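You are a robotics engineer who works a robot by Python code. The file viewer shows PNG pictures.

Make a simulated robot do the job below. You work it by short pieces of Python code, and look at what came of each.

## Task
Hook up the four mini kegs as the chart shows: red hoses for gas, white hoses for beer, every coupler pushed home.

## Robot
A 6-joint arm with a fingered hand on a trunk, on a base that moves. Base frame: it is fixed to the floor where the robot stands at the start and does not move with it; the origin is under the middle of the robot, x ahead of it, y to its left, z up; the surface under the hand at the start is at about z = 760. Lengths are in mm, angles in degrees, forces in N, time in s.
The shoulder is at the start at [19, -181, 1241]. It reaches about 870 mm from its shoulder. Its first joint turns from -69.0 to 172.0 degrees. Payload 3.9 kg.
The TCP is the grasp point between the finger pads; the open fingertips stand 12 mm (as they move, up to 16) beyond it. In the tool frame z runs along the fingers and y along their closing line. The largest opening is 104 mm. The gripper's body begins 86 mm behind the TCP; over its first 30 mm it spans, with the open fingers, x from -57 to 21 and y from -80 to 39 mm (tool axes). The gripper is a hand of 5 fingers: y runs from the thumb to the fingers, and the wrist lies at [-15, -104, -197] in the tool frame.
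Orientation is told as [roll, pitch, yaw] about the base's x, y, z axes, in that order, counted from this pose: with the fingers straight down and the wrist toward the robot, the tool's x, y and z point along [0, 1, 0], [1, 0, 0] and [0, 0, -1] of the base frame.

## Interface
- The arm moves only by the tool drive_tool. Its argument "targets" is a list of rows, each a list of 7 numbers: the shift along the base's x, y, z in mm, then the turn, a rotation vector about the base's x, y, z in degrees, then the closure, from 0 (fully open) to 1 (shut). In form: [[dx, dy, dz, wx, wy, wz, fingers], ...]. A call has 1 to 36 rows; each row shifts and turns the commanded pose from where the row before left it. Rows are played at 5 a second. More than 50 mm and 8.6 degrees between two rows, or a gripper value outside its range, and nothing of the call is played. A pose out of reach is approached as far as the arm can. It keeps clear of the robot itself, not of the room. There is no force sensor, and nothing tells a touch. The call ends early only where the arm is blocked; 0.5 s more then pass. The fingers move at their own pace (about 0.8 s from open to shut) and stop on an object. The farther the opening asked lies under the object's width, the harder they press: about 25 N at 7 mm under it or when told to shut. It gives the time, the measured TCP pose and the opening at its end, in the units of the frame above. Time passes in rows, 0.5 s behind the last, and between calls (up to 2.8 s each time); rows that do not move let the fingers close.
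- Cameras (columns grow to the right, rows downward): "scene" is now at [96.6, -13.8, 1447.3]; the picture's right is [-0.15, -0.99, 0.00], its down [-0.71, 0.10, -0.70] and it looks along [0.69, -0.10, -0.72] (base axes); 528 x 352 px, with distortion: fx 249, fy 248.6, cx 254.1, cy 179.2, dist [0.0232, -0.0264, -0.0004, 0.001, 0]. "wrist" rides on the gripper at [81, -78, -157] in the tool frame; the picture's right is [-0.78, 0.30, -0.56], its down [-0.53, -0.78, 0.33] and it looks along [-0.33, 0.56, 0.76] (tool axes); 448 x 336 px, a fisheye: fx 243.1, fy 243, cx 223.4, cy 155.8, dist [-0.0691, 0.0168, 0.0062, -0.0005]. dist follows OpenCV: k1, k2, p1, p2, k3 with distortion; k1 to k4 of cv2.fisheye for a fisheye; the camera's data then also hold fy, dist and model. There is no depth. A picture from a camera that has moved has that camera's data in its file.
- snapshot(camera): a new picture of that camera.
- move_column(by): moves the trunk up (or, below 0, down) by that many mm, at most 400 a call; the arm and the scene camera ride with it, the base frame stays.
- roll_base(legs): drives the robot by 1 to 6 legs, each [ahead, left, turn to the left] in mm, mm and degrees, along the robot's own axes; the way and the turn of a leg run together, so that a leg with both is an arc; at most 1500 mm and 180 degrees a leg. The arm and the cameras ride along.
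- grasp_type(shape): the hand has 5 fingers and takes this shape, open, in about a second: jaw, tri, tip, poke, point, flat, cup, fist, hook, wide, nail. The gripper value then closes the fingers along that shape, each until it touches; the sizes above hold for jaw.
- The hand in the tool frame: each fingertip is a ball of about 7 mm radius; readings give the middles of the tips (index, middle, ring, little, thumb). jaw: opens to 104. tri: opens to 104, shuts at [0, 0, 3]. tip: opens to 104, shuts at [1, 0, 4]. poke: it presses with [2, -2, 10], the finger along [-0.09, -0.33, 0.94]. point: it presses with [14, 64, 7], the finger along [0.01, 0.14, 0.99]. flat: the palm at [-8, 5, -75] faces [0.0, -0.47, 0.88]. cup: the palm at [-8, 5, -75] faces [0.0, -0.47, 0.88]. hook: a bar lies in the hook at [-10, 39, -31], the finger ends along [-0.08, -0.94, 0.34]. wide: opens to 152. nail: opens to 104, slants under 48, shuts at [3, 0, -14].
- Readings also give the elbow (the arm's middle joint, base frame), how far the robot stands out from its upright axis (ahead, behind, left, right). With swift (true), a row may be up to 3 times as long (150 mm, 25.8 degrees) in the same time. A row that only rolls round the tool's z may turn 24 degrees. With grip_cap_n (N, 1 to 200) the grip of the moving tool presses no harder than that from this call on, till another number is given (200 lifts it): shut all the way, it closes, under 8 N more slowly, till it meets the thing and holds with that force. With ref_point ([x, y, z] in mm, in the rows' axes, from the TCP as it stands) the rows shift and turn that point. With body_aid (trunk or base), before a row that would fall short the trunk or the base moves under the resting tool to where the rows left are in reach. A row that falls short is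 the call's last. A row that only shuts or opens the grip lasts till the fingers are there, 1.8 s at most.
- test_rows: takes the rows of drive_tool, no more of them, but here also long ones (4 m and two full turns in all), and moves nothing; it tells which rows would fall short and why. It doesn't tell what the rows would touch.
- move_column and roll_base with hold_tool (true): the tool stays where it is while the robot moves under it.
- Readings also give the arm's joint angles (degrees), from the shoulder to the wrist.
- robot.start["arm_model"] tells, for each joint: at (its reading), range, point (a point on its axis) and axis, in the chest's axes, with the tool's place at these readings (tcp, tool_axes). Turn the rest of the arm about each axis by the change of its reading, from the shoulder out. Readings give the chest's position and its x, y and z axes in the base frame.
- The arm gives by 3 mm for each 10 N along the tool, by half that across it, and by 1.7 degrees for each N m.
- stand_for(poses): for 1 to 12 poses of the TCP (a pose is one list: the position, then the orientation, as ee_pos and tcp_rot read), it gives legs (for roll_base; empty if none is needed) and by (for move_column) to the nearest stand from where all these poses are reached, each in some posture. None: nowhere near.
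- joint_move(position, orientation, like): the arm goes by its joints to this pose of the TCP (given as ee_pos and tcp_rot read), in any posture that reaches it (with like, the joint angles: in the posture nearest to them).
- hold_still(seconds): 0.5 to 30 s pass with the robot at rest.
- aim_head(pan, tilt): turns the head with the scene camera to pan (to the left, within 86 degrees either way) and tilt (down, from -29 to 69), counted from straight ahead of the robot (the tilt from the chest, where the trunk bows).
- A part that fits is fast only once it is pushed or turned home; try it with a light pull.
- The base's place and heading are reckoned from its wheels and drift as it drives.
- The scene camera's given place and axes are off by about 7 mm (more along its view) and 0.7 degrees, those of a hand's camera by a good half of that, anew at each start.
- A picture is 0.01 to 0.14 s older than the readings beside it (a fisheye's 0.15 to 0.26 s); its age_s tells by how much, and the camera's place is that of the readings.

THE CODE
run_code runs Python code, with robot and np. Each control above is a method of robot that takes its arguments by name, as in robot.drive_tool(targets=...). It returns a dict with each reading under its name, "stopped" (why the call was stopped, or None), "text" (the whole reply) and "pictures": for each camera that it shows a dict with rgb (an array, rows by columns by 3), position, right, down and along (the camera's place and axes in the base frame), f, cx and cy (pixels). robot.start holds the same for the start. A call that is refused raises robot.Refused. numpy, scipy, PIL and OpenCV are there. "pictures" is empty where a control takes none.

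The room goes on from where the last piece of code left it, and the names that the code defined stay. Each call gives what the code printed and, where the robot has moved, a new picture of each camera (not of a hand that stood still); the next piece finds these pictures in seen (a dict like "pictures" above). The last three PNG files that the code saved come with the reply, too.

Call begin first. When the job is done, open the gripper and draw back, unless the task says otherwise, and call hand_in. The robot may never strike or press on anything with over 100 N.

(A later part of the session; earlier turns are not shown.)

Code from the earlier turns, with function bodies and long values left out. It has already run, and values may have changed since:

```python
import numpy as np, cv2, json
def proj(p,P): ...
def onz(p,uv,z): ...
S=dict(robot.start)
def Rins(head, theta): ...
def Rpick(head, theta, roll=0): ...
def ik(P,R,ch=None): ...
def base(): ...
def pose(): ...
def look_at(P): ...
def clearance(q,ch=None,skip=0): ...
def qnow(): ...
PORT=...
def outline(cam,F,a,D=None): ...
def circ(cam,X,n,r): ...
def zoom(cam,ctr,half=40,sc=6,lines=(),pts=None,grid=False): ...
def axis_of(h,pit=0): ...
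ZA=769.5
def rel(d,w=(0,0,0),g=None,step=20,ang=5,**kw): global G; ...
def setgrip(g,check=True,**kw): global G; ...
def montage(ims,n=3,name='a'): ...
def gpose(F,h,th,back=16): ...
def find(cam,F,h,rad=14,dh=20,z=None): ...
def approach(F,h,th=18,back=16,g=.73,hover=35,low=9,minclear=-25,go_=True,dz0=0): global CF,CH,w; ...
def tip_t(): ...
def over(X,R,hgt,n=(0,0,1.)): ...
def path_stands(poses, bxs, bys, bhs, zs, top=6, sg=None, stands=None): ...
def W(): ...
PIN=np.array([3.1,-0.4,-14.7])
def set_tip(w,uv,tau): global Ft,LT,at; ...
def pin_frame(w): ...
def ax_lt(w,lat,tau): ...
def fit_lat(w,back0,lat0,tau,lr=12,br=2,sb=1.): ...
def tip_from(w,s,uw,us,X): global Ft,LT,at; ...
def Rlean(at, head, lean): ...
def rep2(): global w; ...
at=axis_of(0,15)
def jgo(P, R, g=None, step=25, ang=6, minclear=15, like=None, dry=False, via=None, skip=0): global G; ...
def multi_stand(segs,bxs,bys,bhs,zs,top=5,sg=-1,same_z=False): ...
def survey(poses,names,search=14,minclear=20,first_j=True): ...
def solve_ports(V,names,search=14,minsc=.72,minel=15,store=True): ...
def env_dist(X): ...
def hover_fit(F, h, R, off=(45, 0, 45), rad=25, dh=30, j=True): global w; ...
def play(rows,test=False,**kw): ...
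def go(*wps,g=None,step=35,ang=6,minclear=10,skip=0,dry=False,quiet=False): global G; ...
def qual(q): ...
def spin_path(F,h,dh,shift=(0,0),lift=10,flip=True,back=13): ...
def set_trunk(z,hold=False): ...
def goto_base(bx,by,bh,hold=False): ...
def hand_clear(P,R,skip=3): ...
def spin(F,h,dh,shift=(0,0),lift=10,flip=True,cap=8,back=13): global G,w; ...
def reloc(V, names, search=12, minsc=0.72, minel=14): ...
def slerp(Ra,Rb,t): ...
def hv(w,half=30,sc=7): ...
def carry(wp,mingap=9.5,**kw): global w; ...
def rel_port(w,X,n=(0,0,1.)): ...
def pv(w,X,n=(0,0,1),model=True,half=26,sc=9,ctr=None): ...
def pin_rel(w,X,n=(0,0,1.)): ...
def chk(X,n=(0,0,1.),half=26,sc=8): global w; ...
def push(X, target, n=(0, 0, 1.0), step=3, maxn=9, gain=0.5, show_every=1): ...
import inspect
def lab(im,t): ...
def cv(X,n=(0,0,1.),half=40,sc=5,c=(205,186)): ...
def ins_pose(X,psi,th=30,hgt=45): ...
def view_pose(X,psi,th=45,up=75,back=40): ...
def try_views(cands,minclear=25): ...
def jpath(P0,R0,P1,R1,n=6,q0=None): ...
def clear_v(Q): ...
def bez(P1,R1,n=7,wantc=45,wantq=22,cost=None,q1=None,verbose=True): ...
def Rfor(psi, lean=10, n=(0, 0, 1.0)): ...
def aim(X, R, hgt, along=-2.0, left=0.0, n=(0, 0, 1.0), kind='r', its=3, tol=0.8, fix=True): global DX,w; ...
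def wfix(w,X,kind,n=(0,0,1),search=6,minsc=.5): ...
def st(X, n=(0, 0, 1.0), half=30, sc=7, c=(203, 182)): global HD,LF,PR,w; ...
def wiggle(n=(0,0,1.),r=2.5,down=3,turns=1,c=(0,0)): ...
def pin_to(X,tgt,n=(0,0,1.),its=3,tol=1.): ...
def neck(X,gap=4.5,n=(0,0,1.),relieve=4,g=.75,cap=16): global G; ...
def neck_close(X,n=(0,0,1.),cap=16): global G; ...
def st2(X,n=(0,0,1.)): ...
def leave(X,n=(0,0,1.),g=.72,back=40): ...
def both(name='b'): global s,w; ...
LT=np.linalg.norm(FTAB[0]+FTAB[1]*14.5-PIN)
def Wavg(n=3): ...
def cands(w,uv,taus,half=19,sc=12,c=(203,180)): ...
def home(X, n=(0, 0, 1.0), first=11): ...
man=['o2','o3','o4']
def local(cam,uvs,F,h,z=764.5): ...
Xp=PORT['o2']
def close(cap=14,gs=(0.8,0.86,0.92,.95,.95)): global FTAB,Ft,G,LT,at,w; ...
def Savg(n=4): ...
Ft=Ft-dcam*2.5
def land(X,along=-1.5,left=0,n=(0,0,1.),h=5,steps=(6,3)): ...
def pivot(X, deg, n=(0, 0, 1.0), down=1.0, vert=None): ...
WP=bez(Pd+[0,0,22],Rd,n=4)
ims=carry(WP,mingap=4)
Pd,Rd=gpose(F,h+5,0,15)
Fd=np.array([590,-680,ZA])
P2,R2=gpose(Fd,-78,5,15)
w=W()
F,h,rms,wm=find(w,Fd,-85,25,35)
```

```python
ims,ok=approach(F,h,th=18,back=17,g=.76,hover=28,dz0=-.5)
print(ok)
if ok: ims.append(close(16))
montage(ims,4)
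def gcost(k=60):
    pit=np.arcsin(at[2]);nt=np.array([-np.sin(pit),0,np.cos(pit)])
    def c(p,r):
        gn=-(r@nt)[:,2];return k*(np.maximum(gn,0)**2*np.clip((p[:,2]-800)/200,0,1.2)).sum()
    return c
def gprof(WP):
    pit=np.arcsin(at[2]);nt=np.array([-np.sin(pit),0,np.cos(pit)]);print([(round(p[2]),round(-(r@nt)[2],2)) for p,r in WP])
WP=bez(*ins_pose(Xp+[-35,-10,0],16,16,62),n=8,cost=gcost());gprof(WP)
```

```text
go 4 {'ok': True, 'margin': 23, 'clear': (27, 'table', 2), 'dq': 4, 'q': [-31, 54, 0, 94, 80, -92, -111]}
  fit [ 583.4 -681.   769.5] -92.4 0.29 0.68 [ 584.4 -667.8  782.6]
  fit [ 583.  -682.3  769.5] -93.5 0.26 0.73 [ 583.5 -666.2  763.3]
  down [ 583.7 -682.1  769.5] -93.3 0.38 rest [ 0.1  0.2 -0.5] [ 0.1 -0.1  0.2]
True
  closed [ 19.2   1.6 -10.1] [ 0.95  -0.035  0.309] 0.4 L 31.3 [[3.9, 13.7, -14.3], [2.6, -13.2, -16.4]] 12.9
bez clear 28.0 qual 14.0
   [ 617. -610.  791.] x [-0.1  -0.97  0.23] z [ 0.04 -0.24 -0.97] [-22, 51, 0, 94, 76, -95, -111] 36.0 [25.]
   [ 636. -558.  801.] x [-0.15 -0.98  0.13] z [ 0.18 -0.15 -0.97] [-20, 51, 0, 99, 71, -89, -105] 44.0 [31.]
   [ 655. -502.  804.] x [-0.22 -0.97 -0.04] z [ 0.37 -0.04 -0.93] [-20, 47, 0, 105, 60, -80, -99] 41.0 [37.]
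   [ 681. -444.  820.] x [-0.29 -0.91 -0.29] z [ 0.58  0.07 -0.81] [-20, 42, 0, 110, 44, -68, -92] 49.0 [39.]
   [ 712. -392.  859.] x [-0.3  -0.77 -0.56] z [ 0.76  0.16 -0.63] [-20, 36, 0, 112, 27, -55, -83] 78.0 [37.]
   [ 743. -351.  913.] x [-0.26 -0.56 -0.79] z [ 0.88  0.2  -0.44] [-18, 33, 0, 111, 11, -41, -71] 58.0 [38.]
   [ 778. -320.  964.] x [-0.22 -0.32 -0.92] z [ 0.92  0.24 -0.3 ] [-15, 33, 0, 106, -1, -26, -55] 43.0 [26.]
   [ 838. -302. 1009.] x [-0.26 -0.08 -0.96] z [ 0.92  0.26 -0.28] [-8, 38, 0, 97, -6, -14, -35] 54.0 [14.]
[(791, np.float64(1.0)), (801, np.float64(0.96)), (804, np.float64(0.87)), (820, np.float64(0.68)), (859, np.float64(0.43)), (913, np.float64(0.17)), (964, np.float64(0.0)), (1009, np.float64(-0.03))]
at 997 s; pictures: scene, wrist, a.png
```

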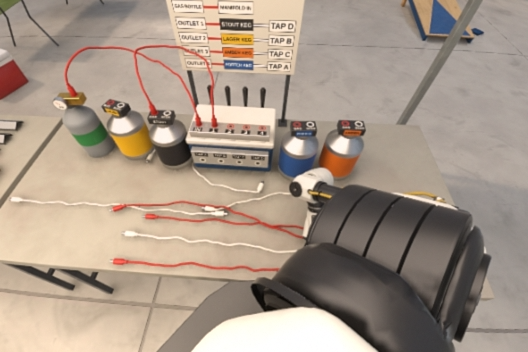

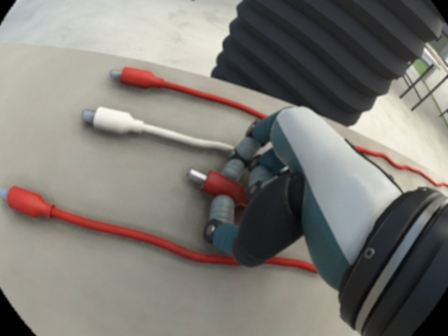

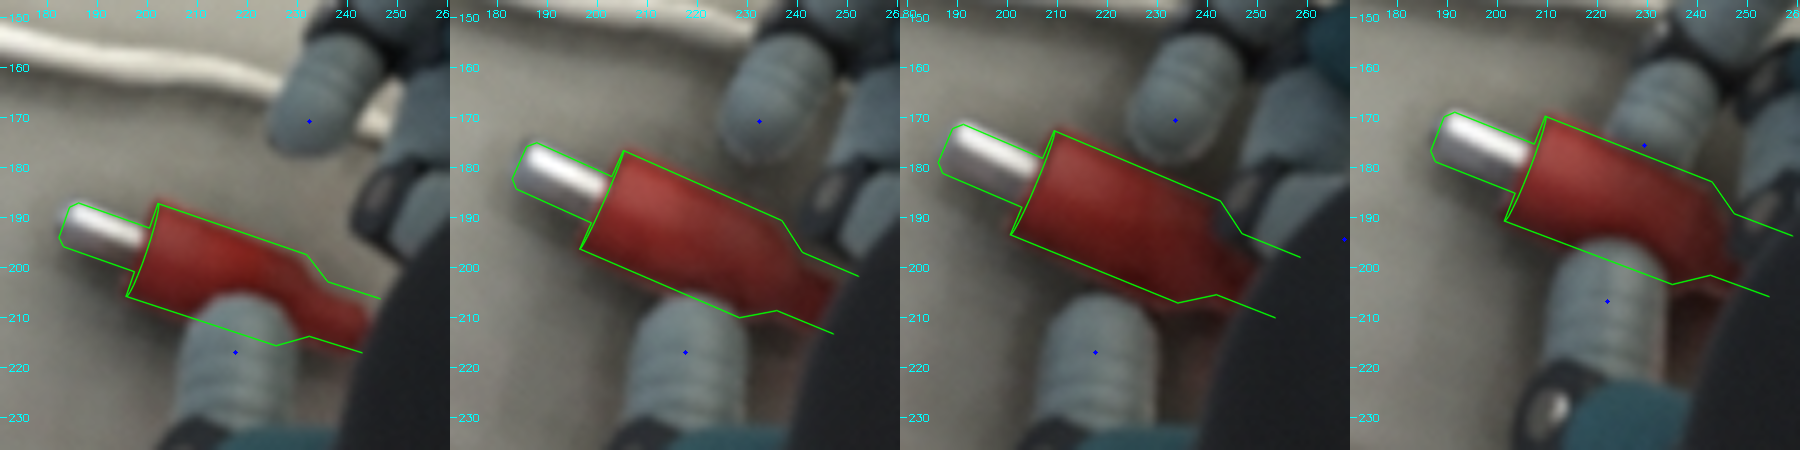

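```python
rel([3,0,20],step=10)
ims=carry(WP[:6]);montage(ims,3)
```

```text
[ 615. -611.  791.] 12.7 [[4.8, 13.2, -14.9], [2.6, -13.2, -16.4]]
[ 634. -556.  802.] 12.7 [[4.8, 13.2, -14.9], [2.0, -12.9, -15.4]]
[ 653. -501.  803.] 12.8 [[4.8, 13.2, -14.9], [4.2, -13.1, -16.3]]
[ 680. -445.  821.] 13.0 [[4.8, 13.2, -14.9], [4.2, -13.1, -16.3]]
[ 712. -390.  859.] 12.9 [[3.3, 13.3, -14.8], [4.2, -13.1, -16.3]]
[ 745. -351.  914.] 12.9 [[3.3, 13.3, -14.8], [3.0, -13.3, -16.3]]
at 1010 s; pictures: scene, wrist, a.png
```

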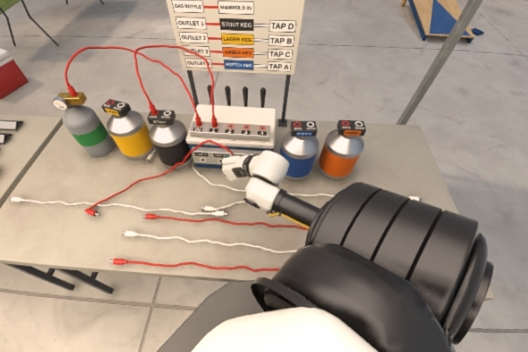

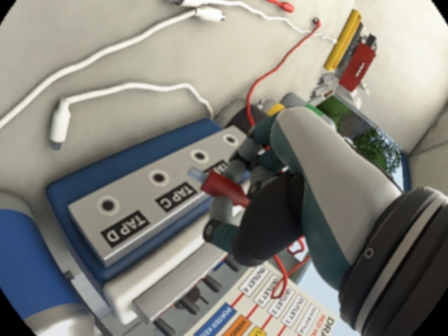

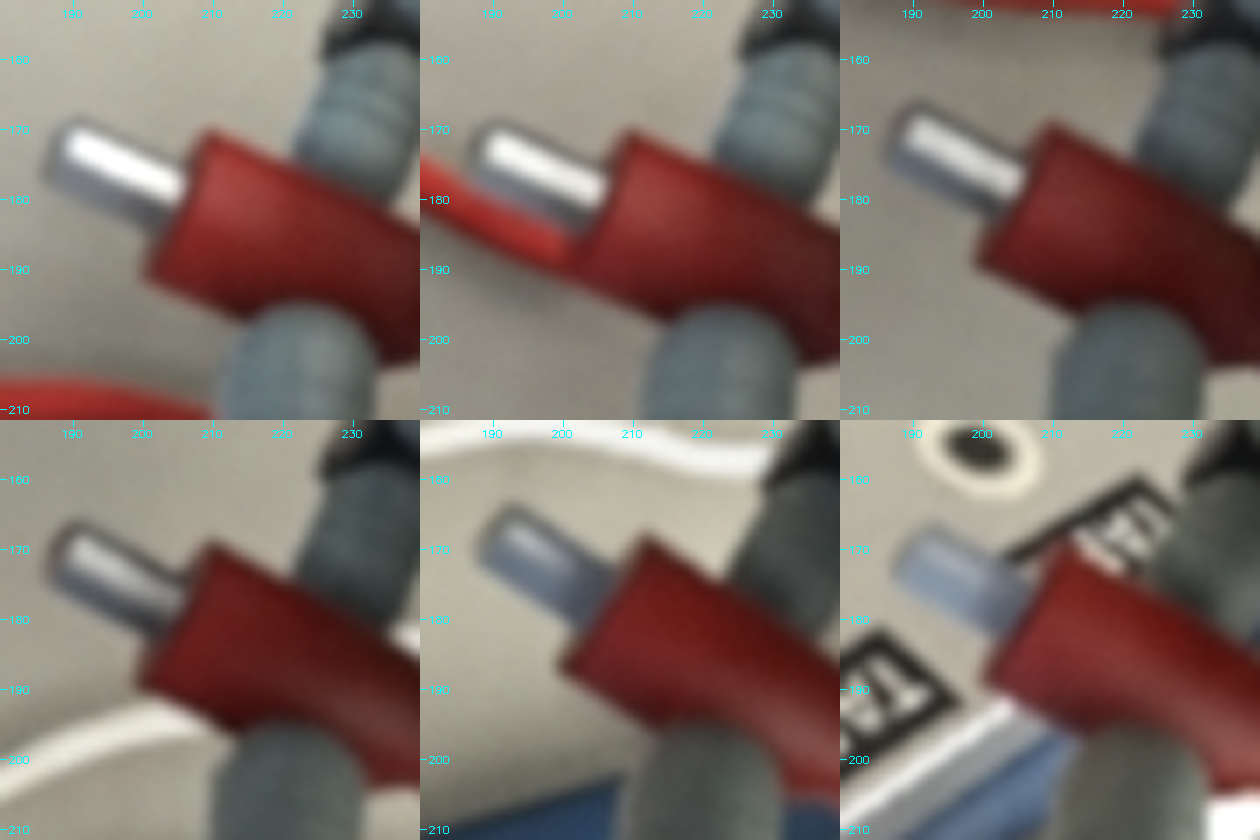

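```python
set_trunk(1275,hold=True)
WP=bez(*ins_pose(Xp+[-15,-5,0],18,20,62),n=3,cost=gcost())
ims=carry(WP);montage(ims,3)
```

```text
trunk 1280.8 None []
bez clear 45.0 qual 22.0
   [ 781. -318.  972.] x [-0.13 -0.42 -0.9 ] z [ 0.92  0.29 -0.27] [-17, 46, 0, 116, 5, -34, -55] 45.0 [33.]
   [ 817. -302.  995.] x [-0.2  -0.27 -0.94] z [ 0.91  0.3  -0.28] [-12, 48, 0, 110, 8, -27, -48] 45.0 [27.]
   [ 858. -297. 1008.] x [-0.33 -0.11 -0.94] z [ 0.89  0.29 -0.34] [-6, 50, 0, 103, 13, -22, -40] 53.0 [22.]
[ 781. -319.  970.] 12.9 [[3.3, 13.3, -14.8], [3.0, -13.3, -16.3]]
[ 816. -300.  995.] 12.7 [[3.3, 13.3, -14.8], [1.3, -13.0, -16.3]]
[ 857. -297. 1007.] 12.9 [[3.3, 13.3, -14.8], [2.0, -13.1, -15.9]]
at 1017 s; pictures: scene, wrist, a.png
```

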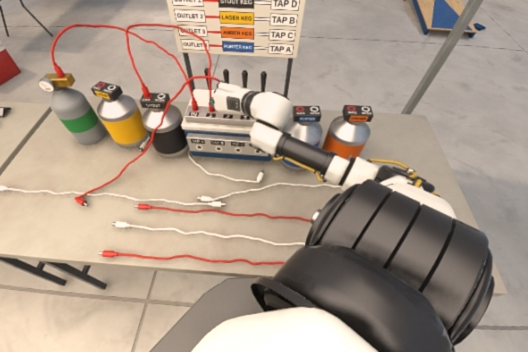

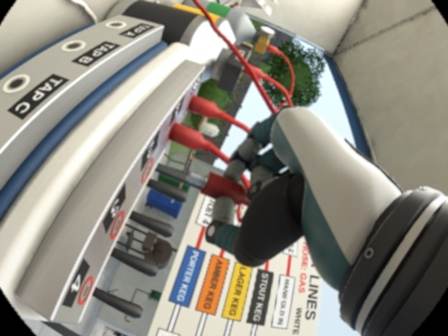

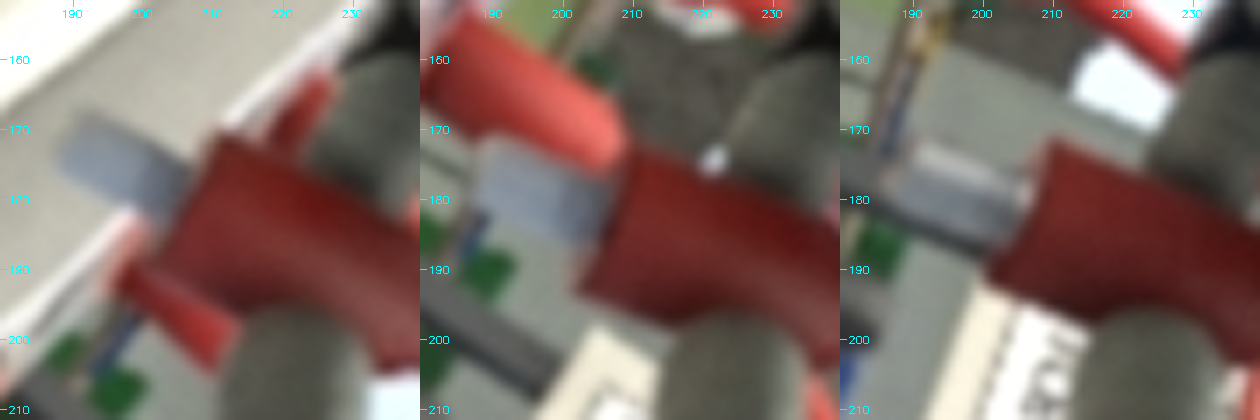

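```python
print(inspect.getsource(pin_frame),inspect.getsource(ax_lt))
def fit_hand(tau,w_=None,back=None,show=True):
    global Ft,at,LT,w
    w=Wavg(3) if w_ is None else w_
    b0=np.linalg.norm(Ft-PIN) if back is None else back
    r=fit_lat(w,b0,0.,tau,lr=21,br=3,sb=3.)
    Ft,at=r[:2];LT=np.linalg.norm(tip_t()-PIN)
    print('fit back,lat,off',r[2].round(1),'n',round(r[3]),'rms',round(r[4],2),'yaw',np.degrees(np.arctan2(at[1],at[0])).round(1),'pitch',np.degrees(np.arcsin(at[2])).round(1),'tip px',proj(w,w['P']+w['R']@tip_t())[0].round(1))
    Fw=w['P']+w['R']@Ft;aw=w['R']@at
    return [zoom(w,(203,181),21,10,(),None,True),zoom(w,(203,181),21,10,list(outline(w,Fw,aw))+[circ(w,Fw,aw,8.3)])]
set_tip(w,(188,175.5),1)
R=Rfor(20,10)
go((over(Xp,R,22),R),step=8,ang=2,skip=3,minclear=0)
montage(fit_hand(2),2)
```

```text
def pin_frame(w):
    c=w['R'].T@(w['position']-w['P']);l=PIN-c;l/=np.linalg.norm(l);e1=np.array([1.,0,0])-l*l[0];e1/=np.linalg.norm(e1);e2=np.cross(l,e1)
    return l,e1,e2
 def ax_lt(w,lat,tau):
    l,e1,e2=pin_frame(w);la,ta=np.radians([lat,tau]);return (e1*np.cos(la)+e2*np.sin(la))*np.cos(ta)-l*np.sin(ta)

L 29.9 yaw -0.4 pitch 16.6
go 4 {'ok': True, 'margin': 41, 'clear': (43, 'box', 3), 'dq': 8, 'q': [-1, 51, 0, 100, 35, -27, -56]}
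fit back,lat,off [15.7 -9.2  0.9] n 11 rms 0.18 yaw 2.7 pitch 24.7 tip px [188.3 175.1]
at 1021 s; pictures: scene, wrist, a.png
```

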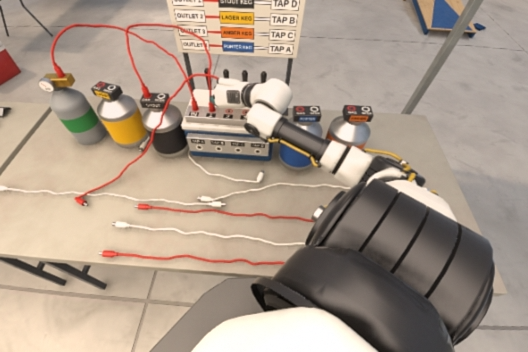

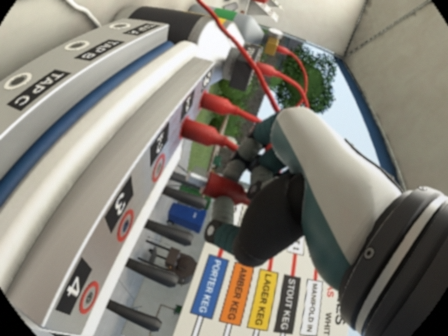

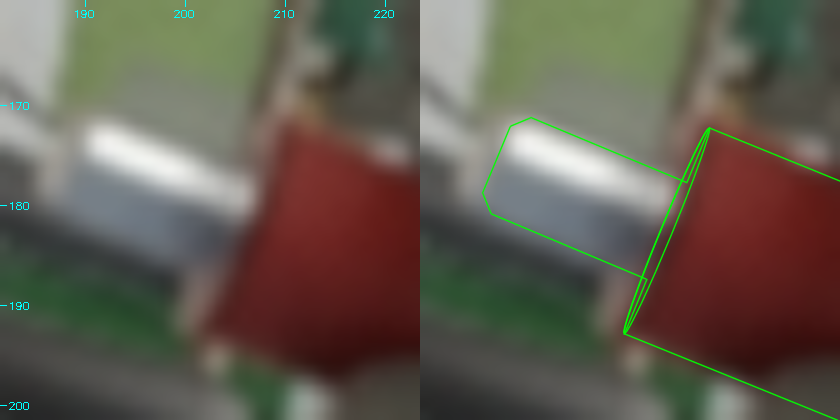

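```python
montage(fit_hand(10,w),2,'b')
R=Rfor(20,13)
aim(Xp,R,15,along=-2,its=1)
ims=land(Xp,along=-2,h=4,steps=(6,2.5))
montage(ims,2)
```

```text
fit back,lat,off [15.5 -8.8  0.8] n 11 rms 0.15 yaw -0.7 pitch 17.3 tip px [188.4 174.9]
   wrist ring [158.3 167.6] 0.81 [ 0.7 -0.5  0.6]
   tip err fwd -0.7 left -2.2 up -8.4
   wrist ring [167.7 171.2] 0.8 [-0.2  0.6  0.9]
   tip err fwd 2.8 left -0.0 up -2.1
   tip err fwd 2.9 left 0.0 up -9.0
   tip err fwd -0.1 left -0.9 up -0.8
   tip err fwd -0.0 left -0.9 up -4.8
   tip err fwd -0.7 left 1.0 up 0.7
   tip err fwd -0.3 left -0.7 up -0.2
pinch fwd,left,up [ 4.1 -0.1 28.1] | model tip [-3.1  0.7 -0.9] gap 12.9 idx [3.3, 13.3, -14.8] th [2.7, -12.5, -16.2]
pinch fwd,left,up [ 4.8  1.  27.4] | model tip [-2.3  1.7 -1.6] gap 13.0 idx [3.3, 13.3, -14.8] th [2.7, -12.5, -16.2]
at 1040 s; pictures: scene, wrist, b.png, a.png
```

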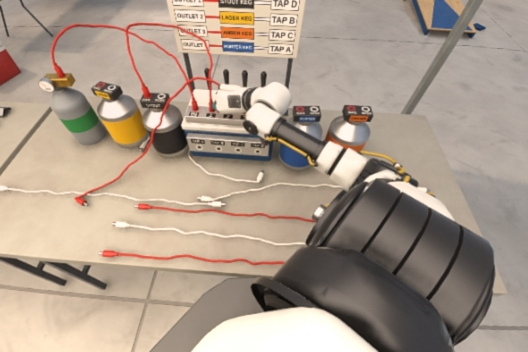

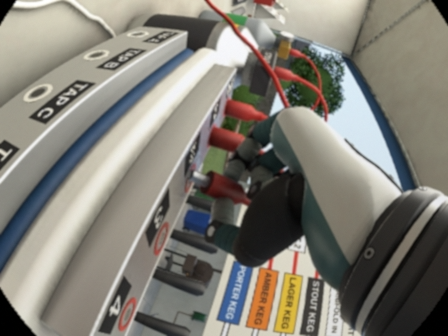

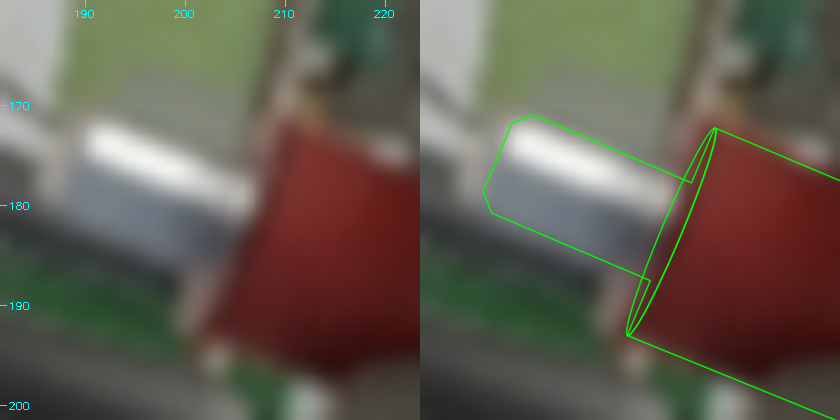

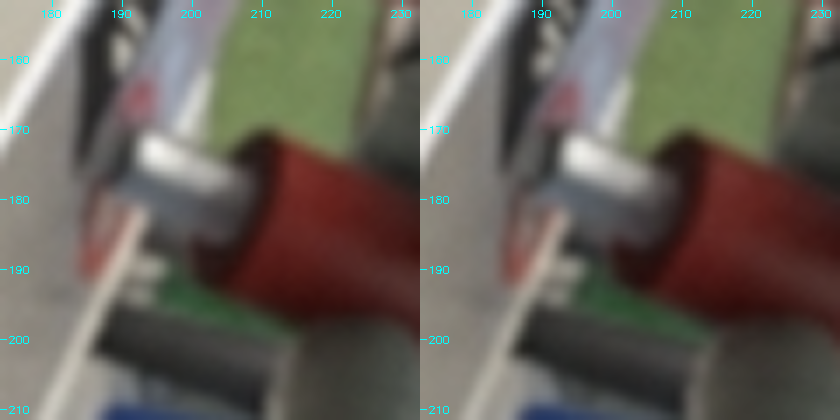

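```python
rel([0,0,22],step=5)
bx,by,bh=base()
path=[ins_pose(Xp,20,30,50),ins_pose(Xp,20,10,50),ins_pose(Xp,20,10,18)]
for z in (1160,1200,1240,1280,1340):
    r=path_stands(path,0,0,0,0,sg=-1,top=1,stands=[(bx,by,bh,z)])
print('--')
r=path_stands(path,[100,160,200],[-600,-550,-500,-450,-400],[40,50,60],[1160,1220,1280],sg=-1,top=8)
montage(fit_hand(35),2)
```

```text
start unreachable
(-18, (np.float64(160.5), np.float64(-502.7), np.float64(59.8), 1200), [-22, 92, 0, 93, -46, -3, 67], [-47, 108, 0, 90, -68, -43, 94])
(7, (np.float64(160.5), np.float64(-502.7), np.float64(59.8), 1240), [-2, 61, 0, 106, 37, -30, -45], [-5, 46, 0, 94, -7, -7, -31])
(5, (np.float64(160.5), np.float64(-502.7), np.float64(59.8), 1280), [-1, 53, 0, 102, 38, -30, -55], [-3, 40, 0, 91, 6, -5, -49])
(3, (np.float64(160.5), np.float64(-502.7), np.float64(59.8), 1340), [1, 44, 0, 94, 41, -27, -68], [-1, 35, 0, 86, 38, -3, -87])
--
(44, (160, -500, 40, 1160), [41, 18, 0, 100, 37, -71, -83], [29, 17, 0, 103, 38, -45, -99])
(42, (100, -500, 40, 1160), [50, 20, 0, 85, 42, -66, -91], [37, 20, 0, 89, 47, -42, -107])
(41, (100, -550, 40, 1160), [55, 13, 0, 77, 36, -64, -93], [43, 13, 0, 82, 41, -42, -110])
(41, (200, -600, 50, 1160), [39, 16, 0, 103, 25, -70, -75], [27, 13, 0, 104, 20, -43, -88])
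(40, (160, -600, 50, 1160), [43, 19, 0, 95, 29, -66, -78], [31, 17, 0, 97, 26, -40, -91])
(40, (100, -450, 40, 1160), [45, 29, 0, 90, 50, -66, -88], [32, 29, 0, 94, 54, -40, -105])
(39, (160, -450, 40, 1160), [36, 29, 0, 106, 46, -68, -79], [23, 28, 0, 108, 44, -41, -94])
(39, (200, -500, 40, 1220), [30, 14, 0, 104, 33, -65, -85], [19, 12, 0, 103, 36, -39, -104])
fit back,lat,off [18.7  1.6 -0. ] n 11 rms 0.14 yaw -3.5 pitch -9.3 tip px [191.1 169.4]
at 1041 s; pictures: scene, wrist, a.png
```

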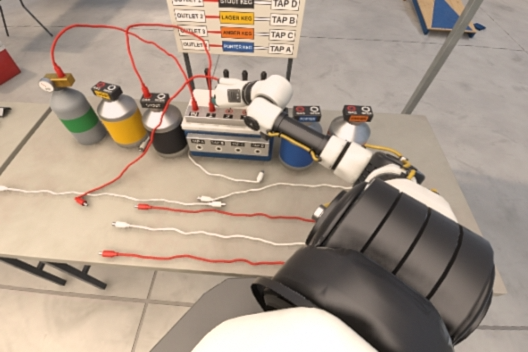

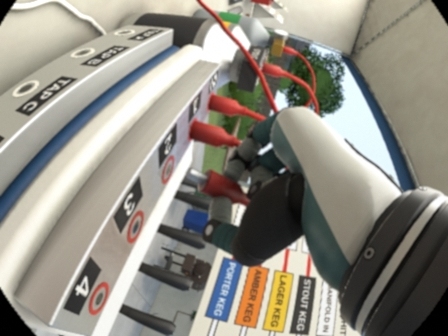

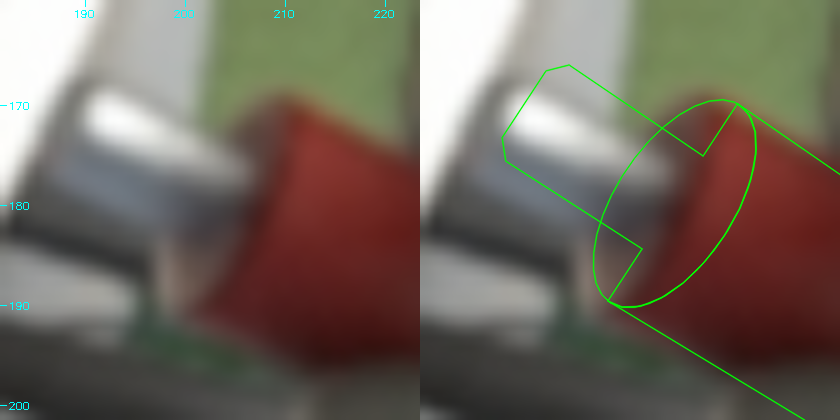

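```python
P,R=pose();go((P+[-25,-10,12],Rins(20,24)),step=8,ang=2,skip=3,minclear=0)
goto_base(bx,by,42,hold=True)
set_trunk(1190,hold=True);look_at(Xp+[-100,0,-60])
print(qnow().round(),pose()[0]-P)
path_stands(path,0,0,0,0,sg=-1,top=1,stands=[tuple(base())+(1190,)])
w=W();montage([hv(w)],1)
```

```text
go 4 {'ok': True, 'margin': 39, 'clear': (40, 'box', 3), 'dq': 6, 'q': [-9, 54, 0, 105, 21, -22, -41]}
base [159.0, -502.9, 41.2] None []
trunk 1191.3 None []
[ 29.  22.   0. 108.  37. -61. -83.] [-25.5 -13.2  12.2]
(40, (np.float64(159.0), np.float64(-502.9), np.float64(41.2), 1190), [37, 19, 0, 98, 38, -66, -84], [26, 18, 0, 99, 39, -40, -101])
at 1051 s; pictures: scene, wrist, a.png
```

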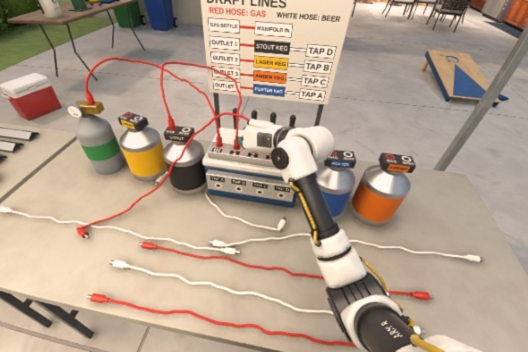

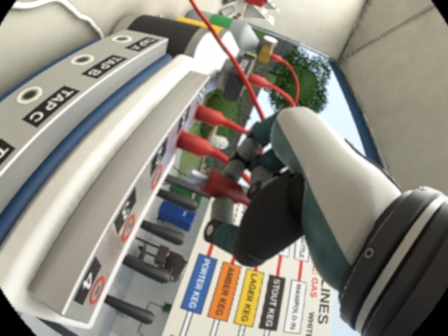

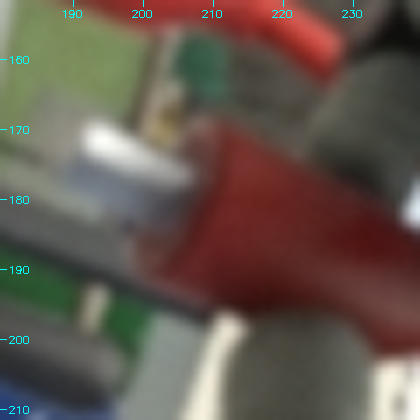

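```python
V=[W()];P,R=pose()
go((P+[0,-30,30],Rins(20,22)),step=10,ang=2,skip=3,minclear=0,quiet=True);V.append(W())
go((P+[15,0,25],Rins(20,20)),step=10,ang=2,skip=3,minclear=0,quiet=True);V.append(W())
x=reloc(V,man,minel=9,minsc=.65);Xp=PORT['o2']
go(ins_pose(Xp+[8,3,0],20,14,62),step=8,ang=2,skip=3,minclear=0)
w=Wavg(4);print(S['finger_gap'])
montage(cands(w,(188.6,170.5),(14,20,26)),4)
```

```text
reloc [ 2.24 -4.65 -1.12 -0.14] n 9 rms 0.48 ['o2', 'o3', 'o4']
go 4 {'ok': True, 'margin': 39, 'clear': (46, 'box', 13), 'dq': 3, 'q': [30, 21, 0, 101, 38, -49, -94]}
12.4
L 32.1 yaw -0.8 pitch 1.8
L 33.2 yaw -3.6 pitch -3.5
L 34.7 yaw -6.4 pitch -8.8
at 1064 s; pictures: scene, wrist, a.png
```

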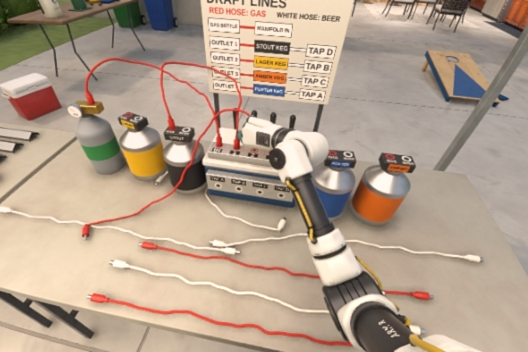

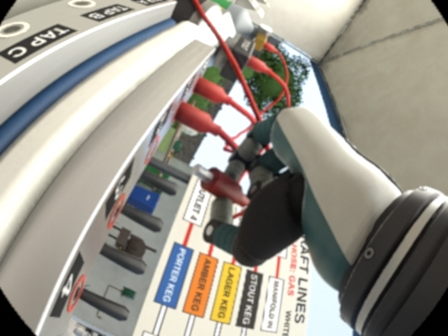

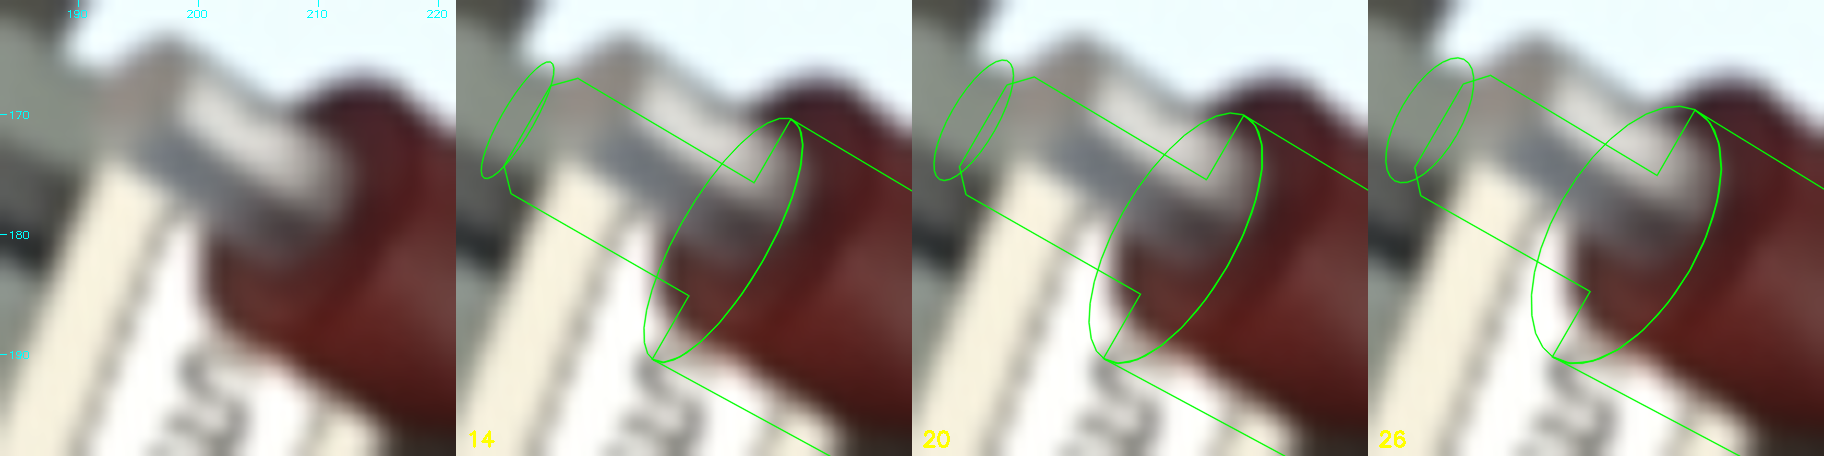

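```python
c=np.array([825,-310,1030.])
ims=[]
for psi,th in ((5,16),(-12,16),(-28,16)):
    R=Rins(psi,th);ims+=carry([(c-R@PIN,R)])
montage(ims,3)
```

```text
[ 840. -308. 1029.] 12.4 [[3.5, 13.3, -15.2], [3.0, -12.8, -16.5]]
[ 839. -311. 1029.] 12.4 [[3.5, 13.3, -15.2], [1.9, -13.2, -16.2]]
[ 839. -316. 1030.] 12.4 [[3.8, 12.6, -15.6], [4.5, -14.0, -15.0]]
at 1077 s; pictures: scene, wrist, a.png
```

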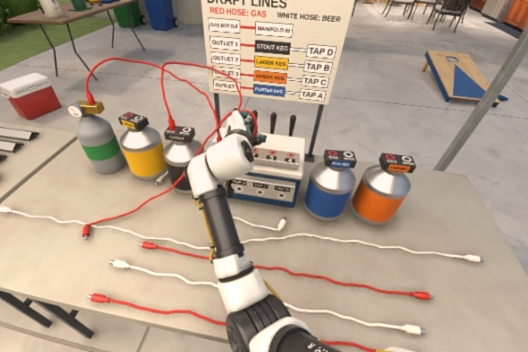

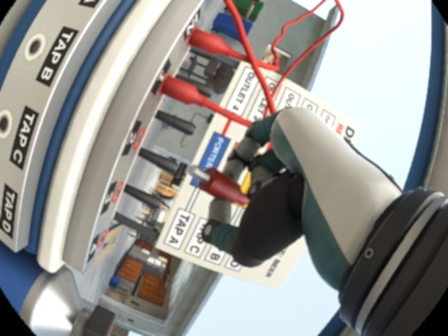

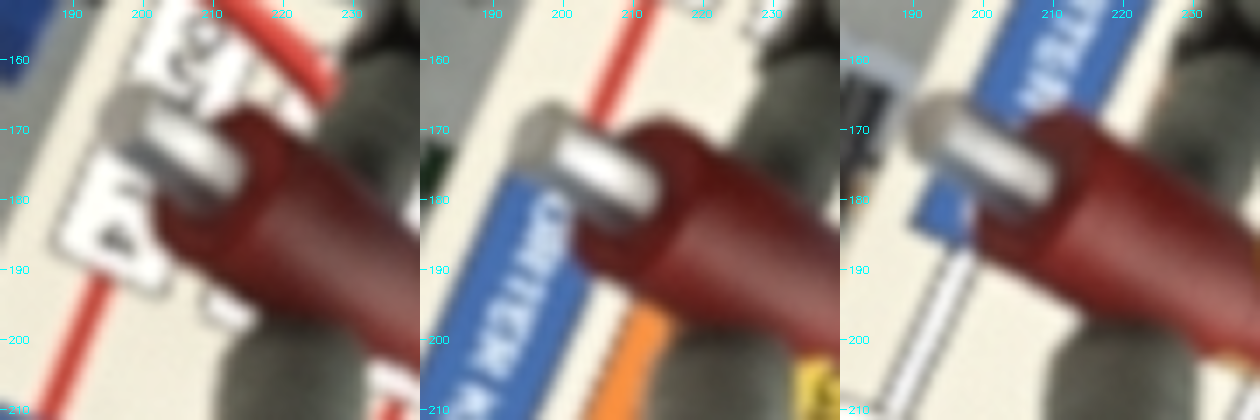

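```python
ims=[]
for psi,th in ((-5,20),(20,26)):
    R=Rins(psi,th);ims+=carry([(c-R@PIN,R)])
go(ins_pose(Xp+axis_of(20)*14,20,30,42),step=8,ang=2,skip=3,minclear=0)
w=Wavg(4);s=Savg(5);print(S['finger_gap'])
ims+=[hv(w),zoom(s,proj(s,Xp+[0,0,8])[0],14,15,(),None,True)]
montage(ims,4)
```

```text
[ 840. -312. 1028.] 12.5 [[3.8, 12.6, -15.6], [2.6, -13.5, -15.3]]
[ 838. -303. 1025.] 11.7 [[3.7, 13.1, -13.7], [2.2, -12.9, -15.3]]
go 9 {'ok': True, 'margin': 35, 'clear': (33, 'box', 3), 'dq': 2, 'q': [37, 21, 0, 95, 40, -64, -86]}
12.8
at 1091 s; pictures: scene, wrist, a.png
```

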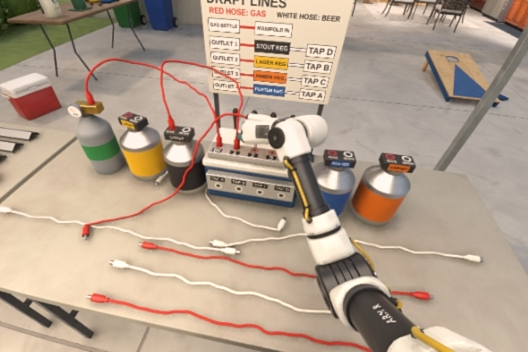

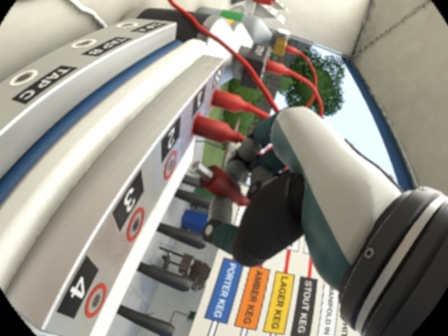

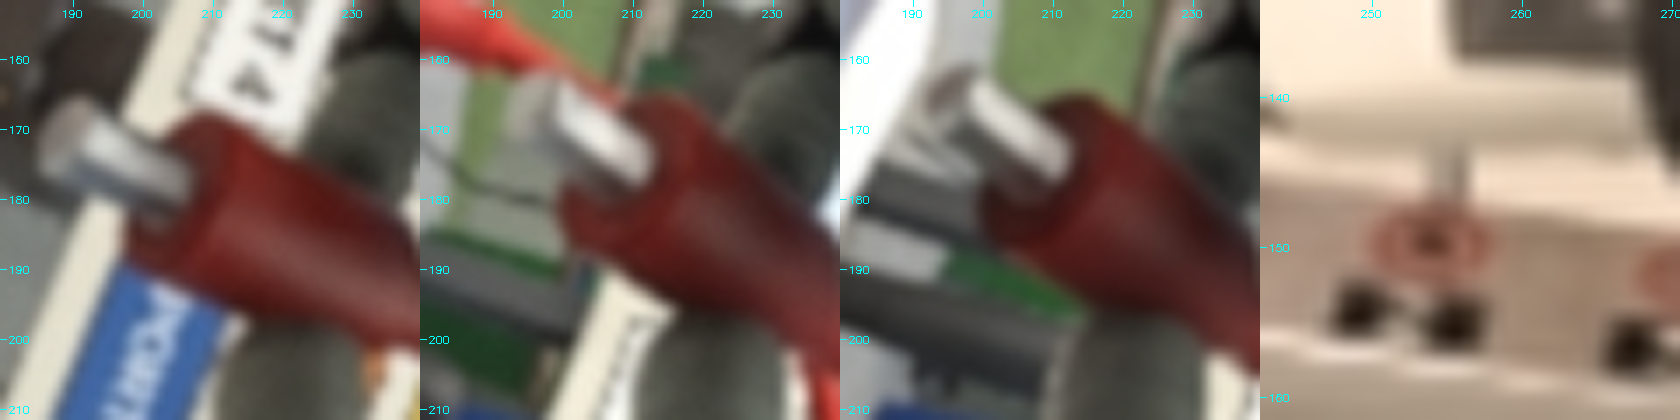

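```python
P,R=pose();go((P+[-70,-30,30],Rins(20,28)),step=10,ang=2,skip=3,minclear=0)
set_trunk(1330,hold=True)
for Fd in ([590,-760],[590,-700]):
  for hh,th,roll in ((-85,0,0),(-85,0,-30),(-70,0,-30),(-60,-20,-45),(-100,0,-30),(-85,-20,-45),(-85,0,30)):
    Rd=Rpick(hh,th,roll);Pd=np.r_[Fd,795]-Rd@PIN
    print(Fd,hh,th,roll,Rd[:,2].round(2),[(q.round().astype(int).tolist(),qual(q).round()[0],clearance(q)) for q in ik(Pd,Rd) if q[5]<0])
```

```text
go 9 {'ok': True, 'margin': 27, 'clear': (37, 'box', 3), 'dq': 2, 'q': [27, 25, 0, 117, 37, -68, -75]}
trunk 1330.6 None []
[590, -760] -85 0 0 [ 0.  0. -1.] [([-17, 49, 0, 87, 70, -102, -147], np.float64(18.0), (25, 'table', 0))]
[590, -760] -85 0 -30 [-0.5  -0.04 -0.87] []
[590, -760] -70 0 -30 [-0.47 -0.17 -0.87] []
[590, -760] -60 -20 -45 [-0.75 -0.04 -0.66] []
[590, -760] -100 0 -30 [-0.49  0.09 -0.87] []
[590, -760] -85 -20 -45 [-0.69  0.28 -0.66] []
[590, -760] -85 0 30 [ 0.5   0.04 -0.87] [([-48, 62, 0, 111, 54, -59, -125], np.float64(23.0), (14, 'table', 3))]
[590, -700] -85 0 0 [ 0.  0. -1.] [([-10, 41, 0, 89, 63, -109, -143], np.float64(11.0), (25, 'table', 0))]
[590, -700] -85 0 -30 [-0.5  -0.04 -0.87] []
[590, -700] -70 0 -30 [-0.47 -0.17 -0.87] []
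[590, -700] -60 -20 -45 [-0.75 -0.04 -0.66] []
[590, -700] -100 0 -30 [-0.49  0.09 -0.87] []
[590, -700] -85 -20 -45 [-0.69  0.28 -0.66] []
[590, -700] -85 0 30 [ 0.5   0.04 -0.87] [([-34, 46, 0, 112, 44, -77, -129], np.float64(37.0), (14, 'table', 3))]
at 1096 s; pictures: scene, wrist
```

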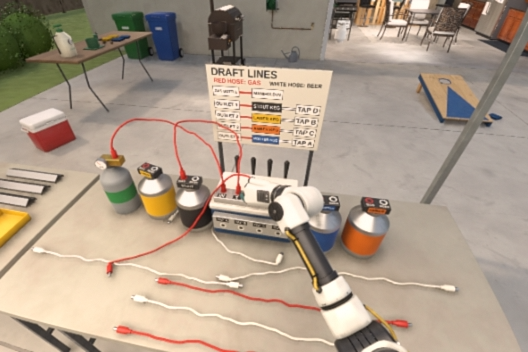

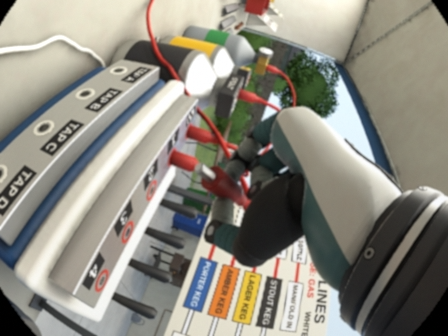

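```python
Rd=Rpick(-85,-5,15);Pd=np.array([592,-750,805.])-Rd@PIN
WP=bez(Pd,Rd,n=6)
ims=carry(WP,mingap=4);montage(ims,3)
```

```text
bez clear 32.0 qual 22.0
   [ 784. -379.  969.] x [-0.41 -0.4  -0.82] z [ 0.78  0.32 -0.54] [6, 27, 0, 107, 47, -56, -97] 47.0 [42.]
   [ 751. -442.  926.] x [-0.34 -0.63 -0.7 ] z [ 0.71  0.32 -0.63] [-2, 37, 0, 110, 55, -61, -104] 52.0 [39.]
   [ 717. -511.  887.] x [-0.24 -0.81 -0.53] z [ 0.62  0.3  -0.73] [-10, 46, 0, 111, 62, -66, -112] 59.0 [38.]
   [ 682. -584.  853.] x [-0.12 -0.93 -0.35] z [ 0.51  0.24 -0.82] [-18, 54, 0, 110, 68, -70, -121] 84.0 [30.]
   [ 643. -662.  822.] x [-0.   -0.98 -0.19] z [ 0.39  0.18 -0.91] [-27, 60, 0, 107, 73, -72, -130] 57.0 [25.]
   [ 595. -745.  791.] x [ 0.11 -0.99 -0.08] z [ 0.25  0.11 -0.96] [-36, 63, 0, 103, 76, -73, -140] 32.0 [22.]
[ 782. -380.  971.] 12.6 [[2.4, 13.3, -13.9], [2.1, -13.3, -15.3]]
[ 751. -440.  925.] 12.8 [[3.3, 14.2, -15.3], [3.3, -13.2, -16.4]]
[ 717. -512.  887.] 12.8 [[3.3, 14.2, -15.3], [3.0, -12.7, -16.4]]
[ 680. -582.  852.] 12.8 [[3.3, 14.2, -15.3], [3.0, -12.7, -16.4]]
[ 642. -662.  822.] 12.8 [[3.3, 14.2, -15.3], [3.0, -12.7, -16.4]]
[ 595. -745.  791.] 12.8 [[3.3, 14.2, -15.3], [3.0, -12.7, -16.4]]
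at 1111 s; pictures: scene, wrist, a.png
```

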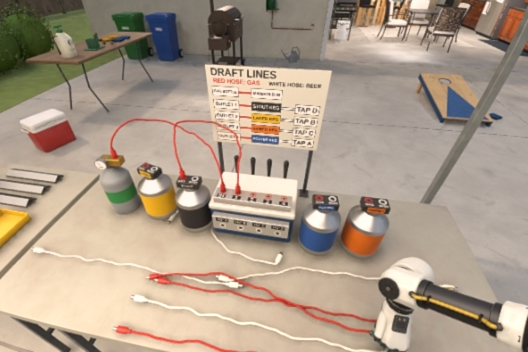

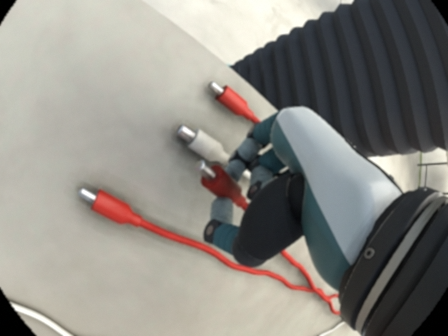

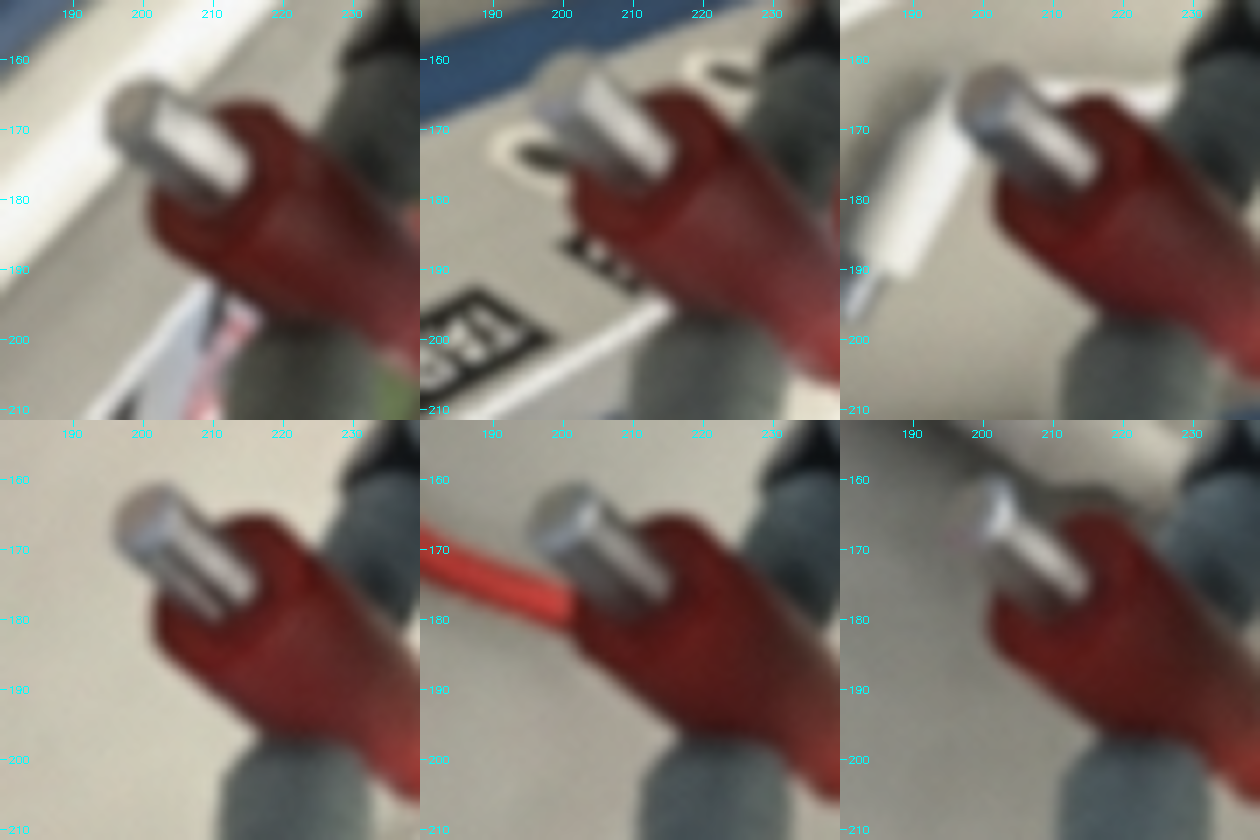

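```python
s=Savg(3)
montage([zoom(s,(195,280),55,8,(),None,True)],1)
print(onz(s,[(148,277),(165,276),(158,281),(175,283),(200,274),(220,278),(243,285)],ZA).round())
```

```text
[[ 556.  -21.  770.]
 [ 576.  -73.  770.]
 [ 554.  -61.  770.]
 [ 564. -118.  770.]
 [ 616. -182.  770.]
 [ 622. -251.  770.]
 [ 621. -332.  770.]]
at 1111 s; pictures: a.png
```

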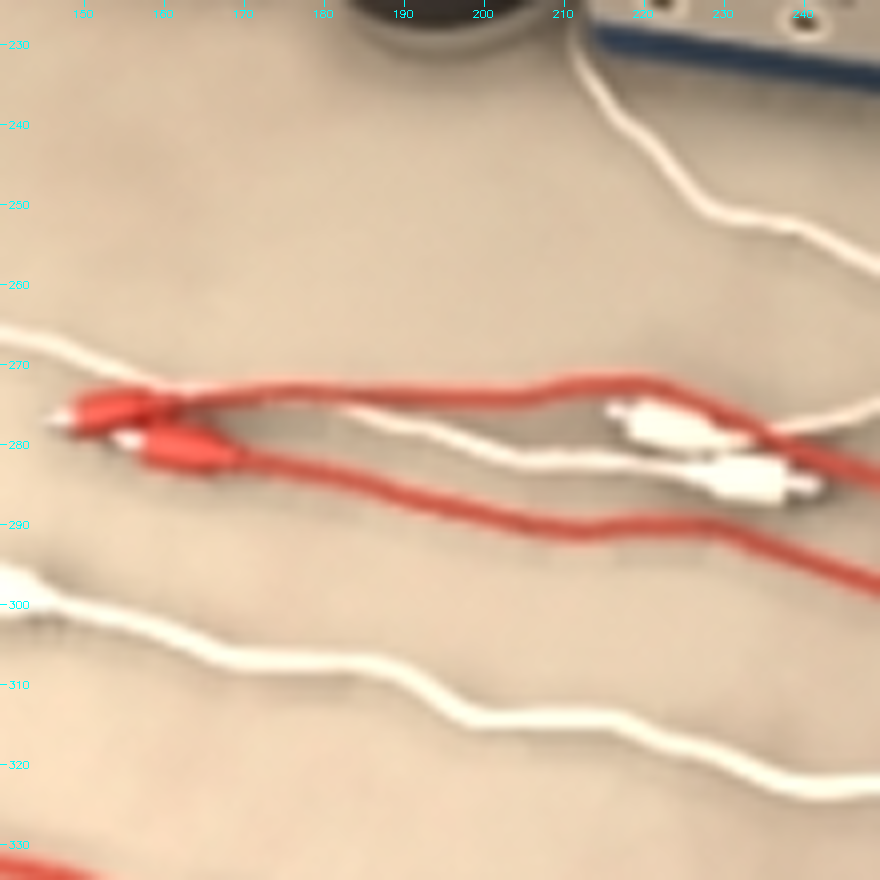

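```python
rel([0,0,-14],step=6);rel([-4,85,0],step=12)
s=Savg(2);im0=zoom(s,(165,280),44,8,(),None,True)
rel([0,0,-6],step=6);setgrip(.72);rel([0,0,50],step=15)
s=Savg(2);montage([im0,zoom(s,(165,280),44,8,(),None,True)],2)
```

```text
at 1118 s; pictures: scene, wrist, a.png
```

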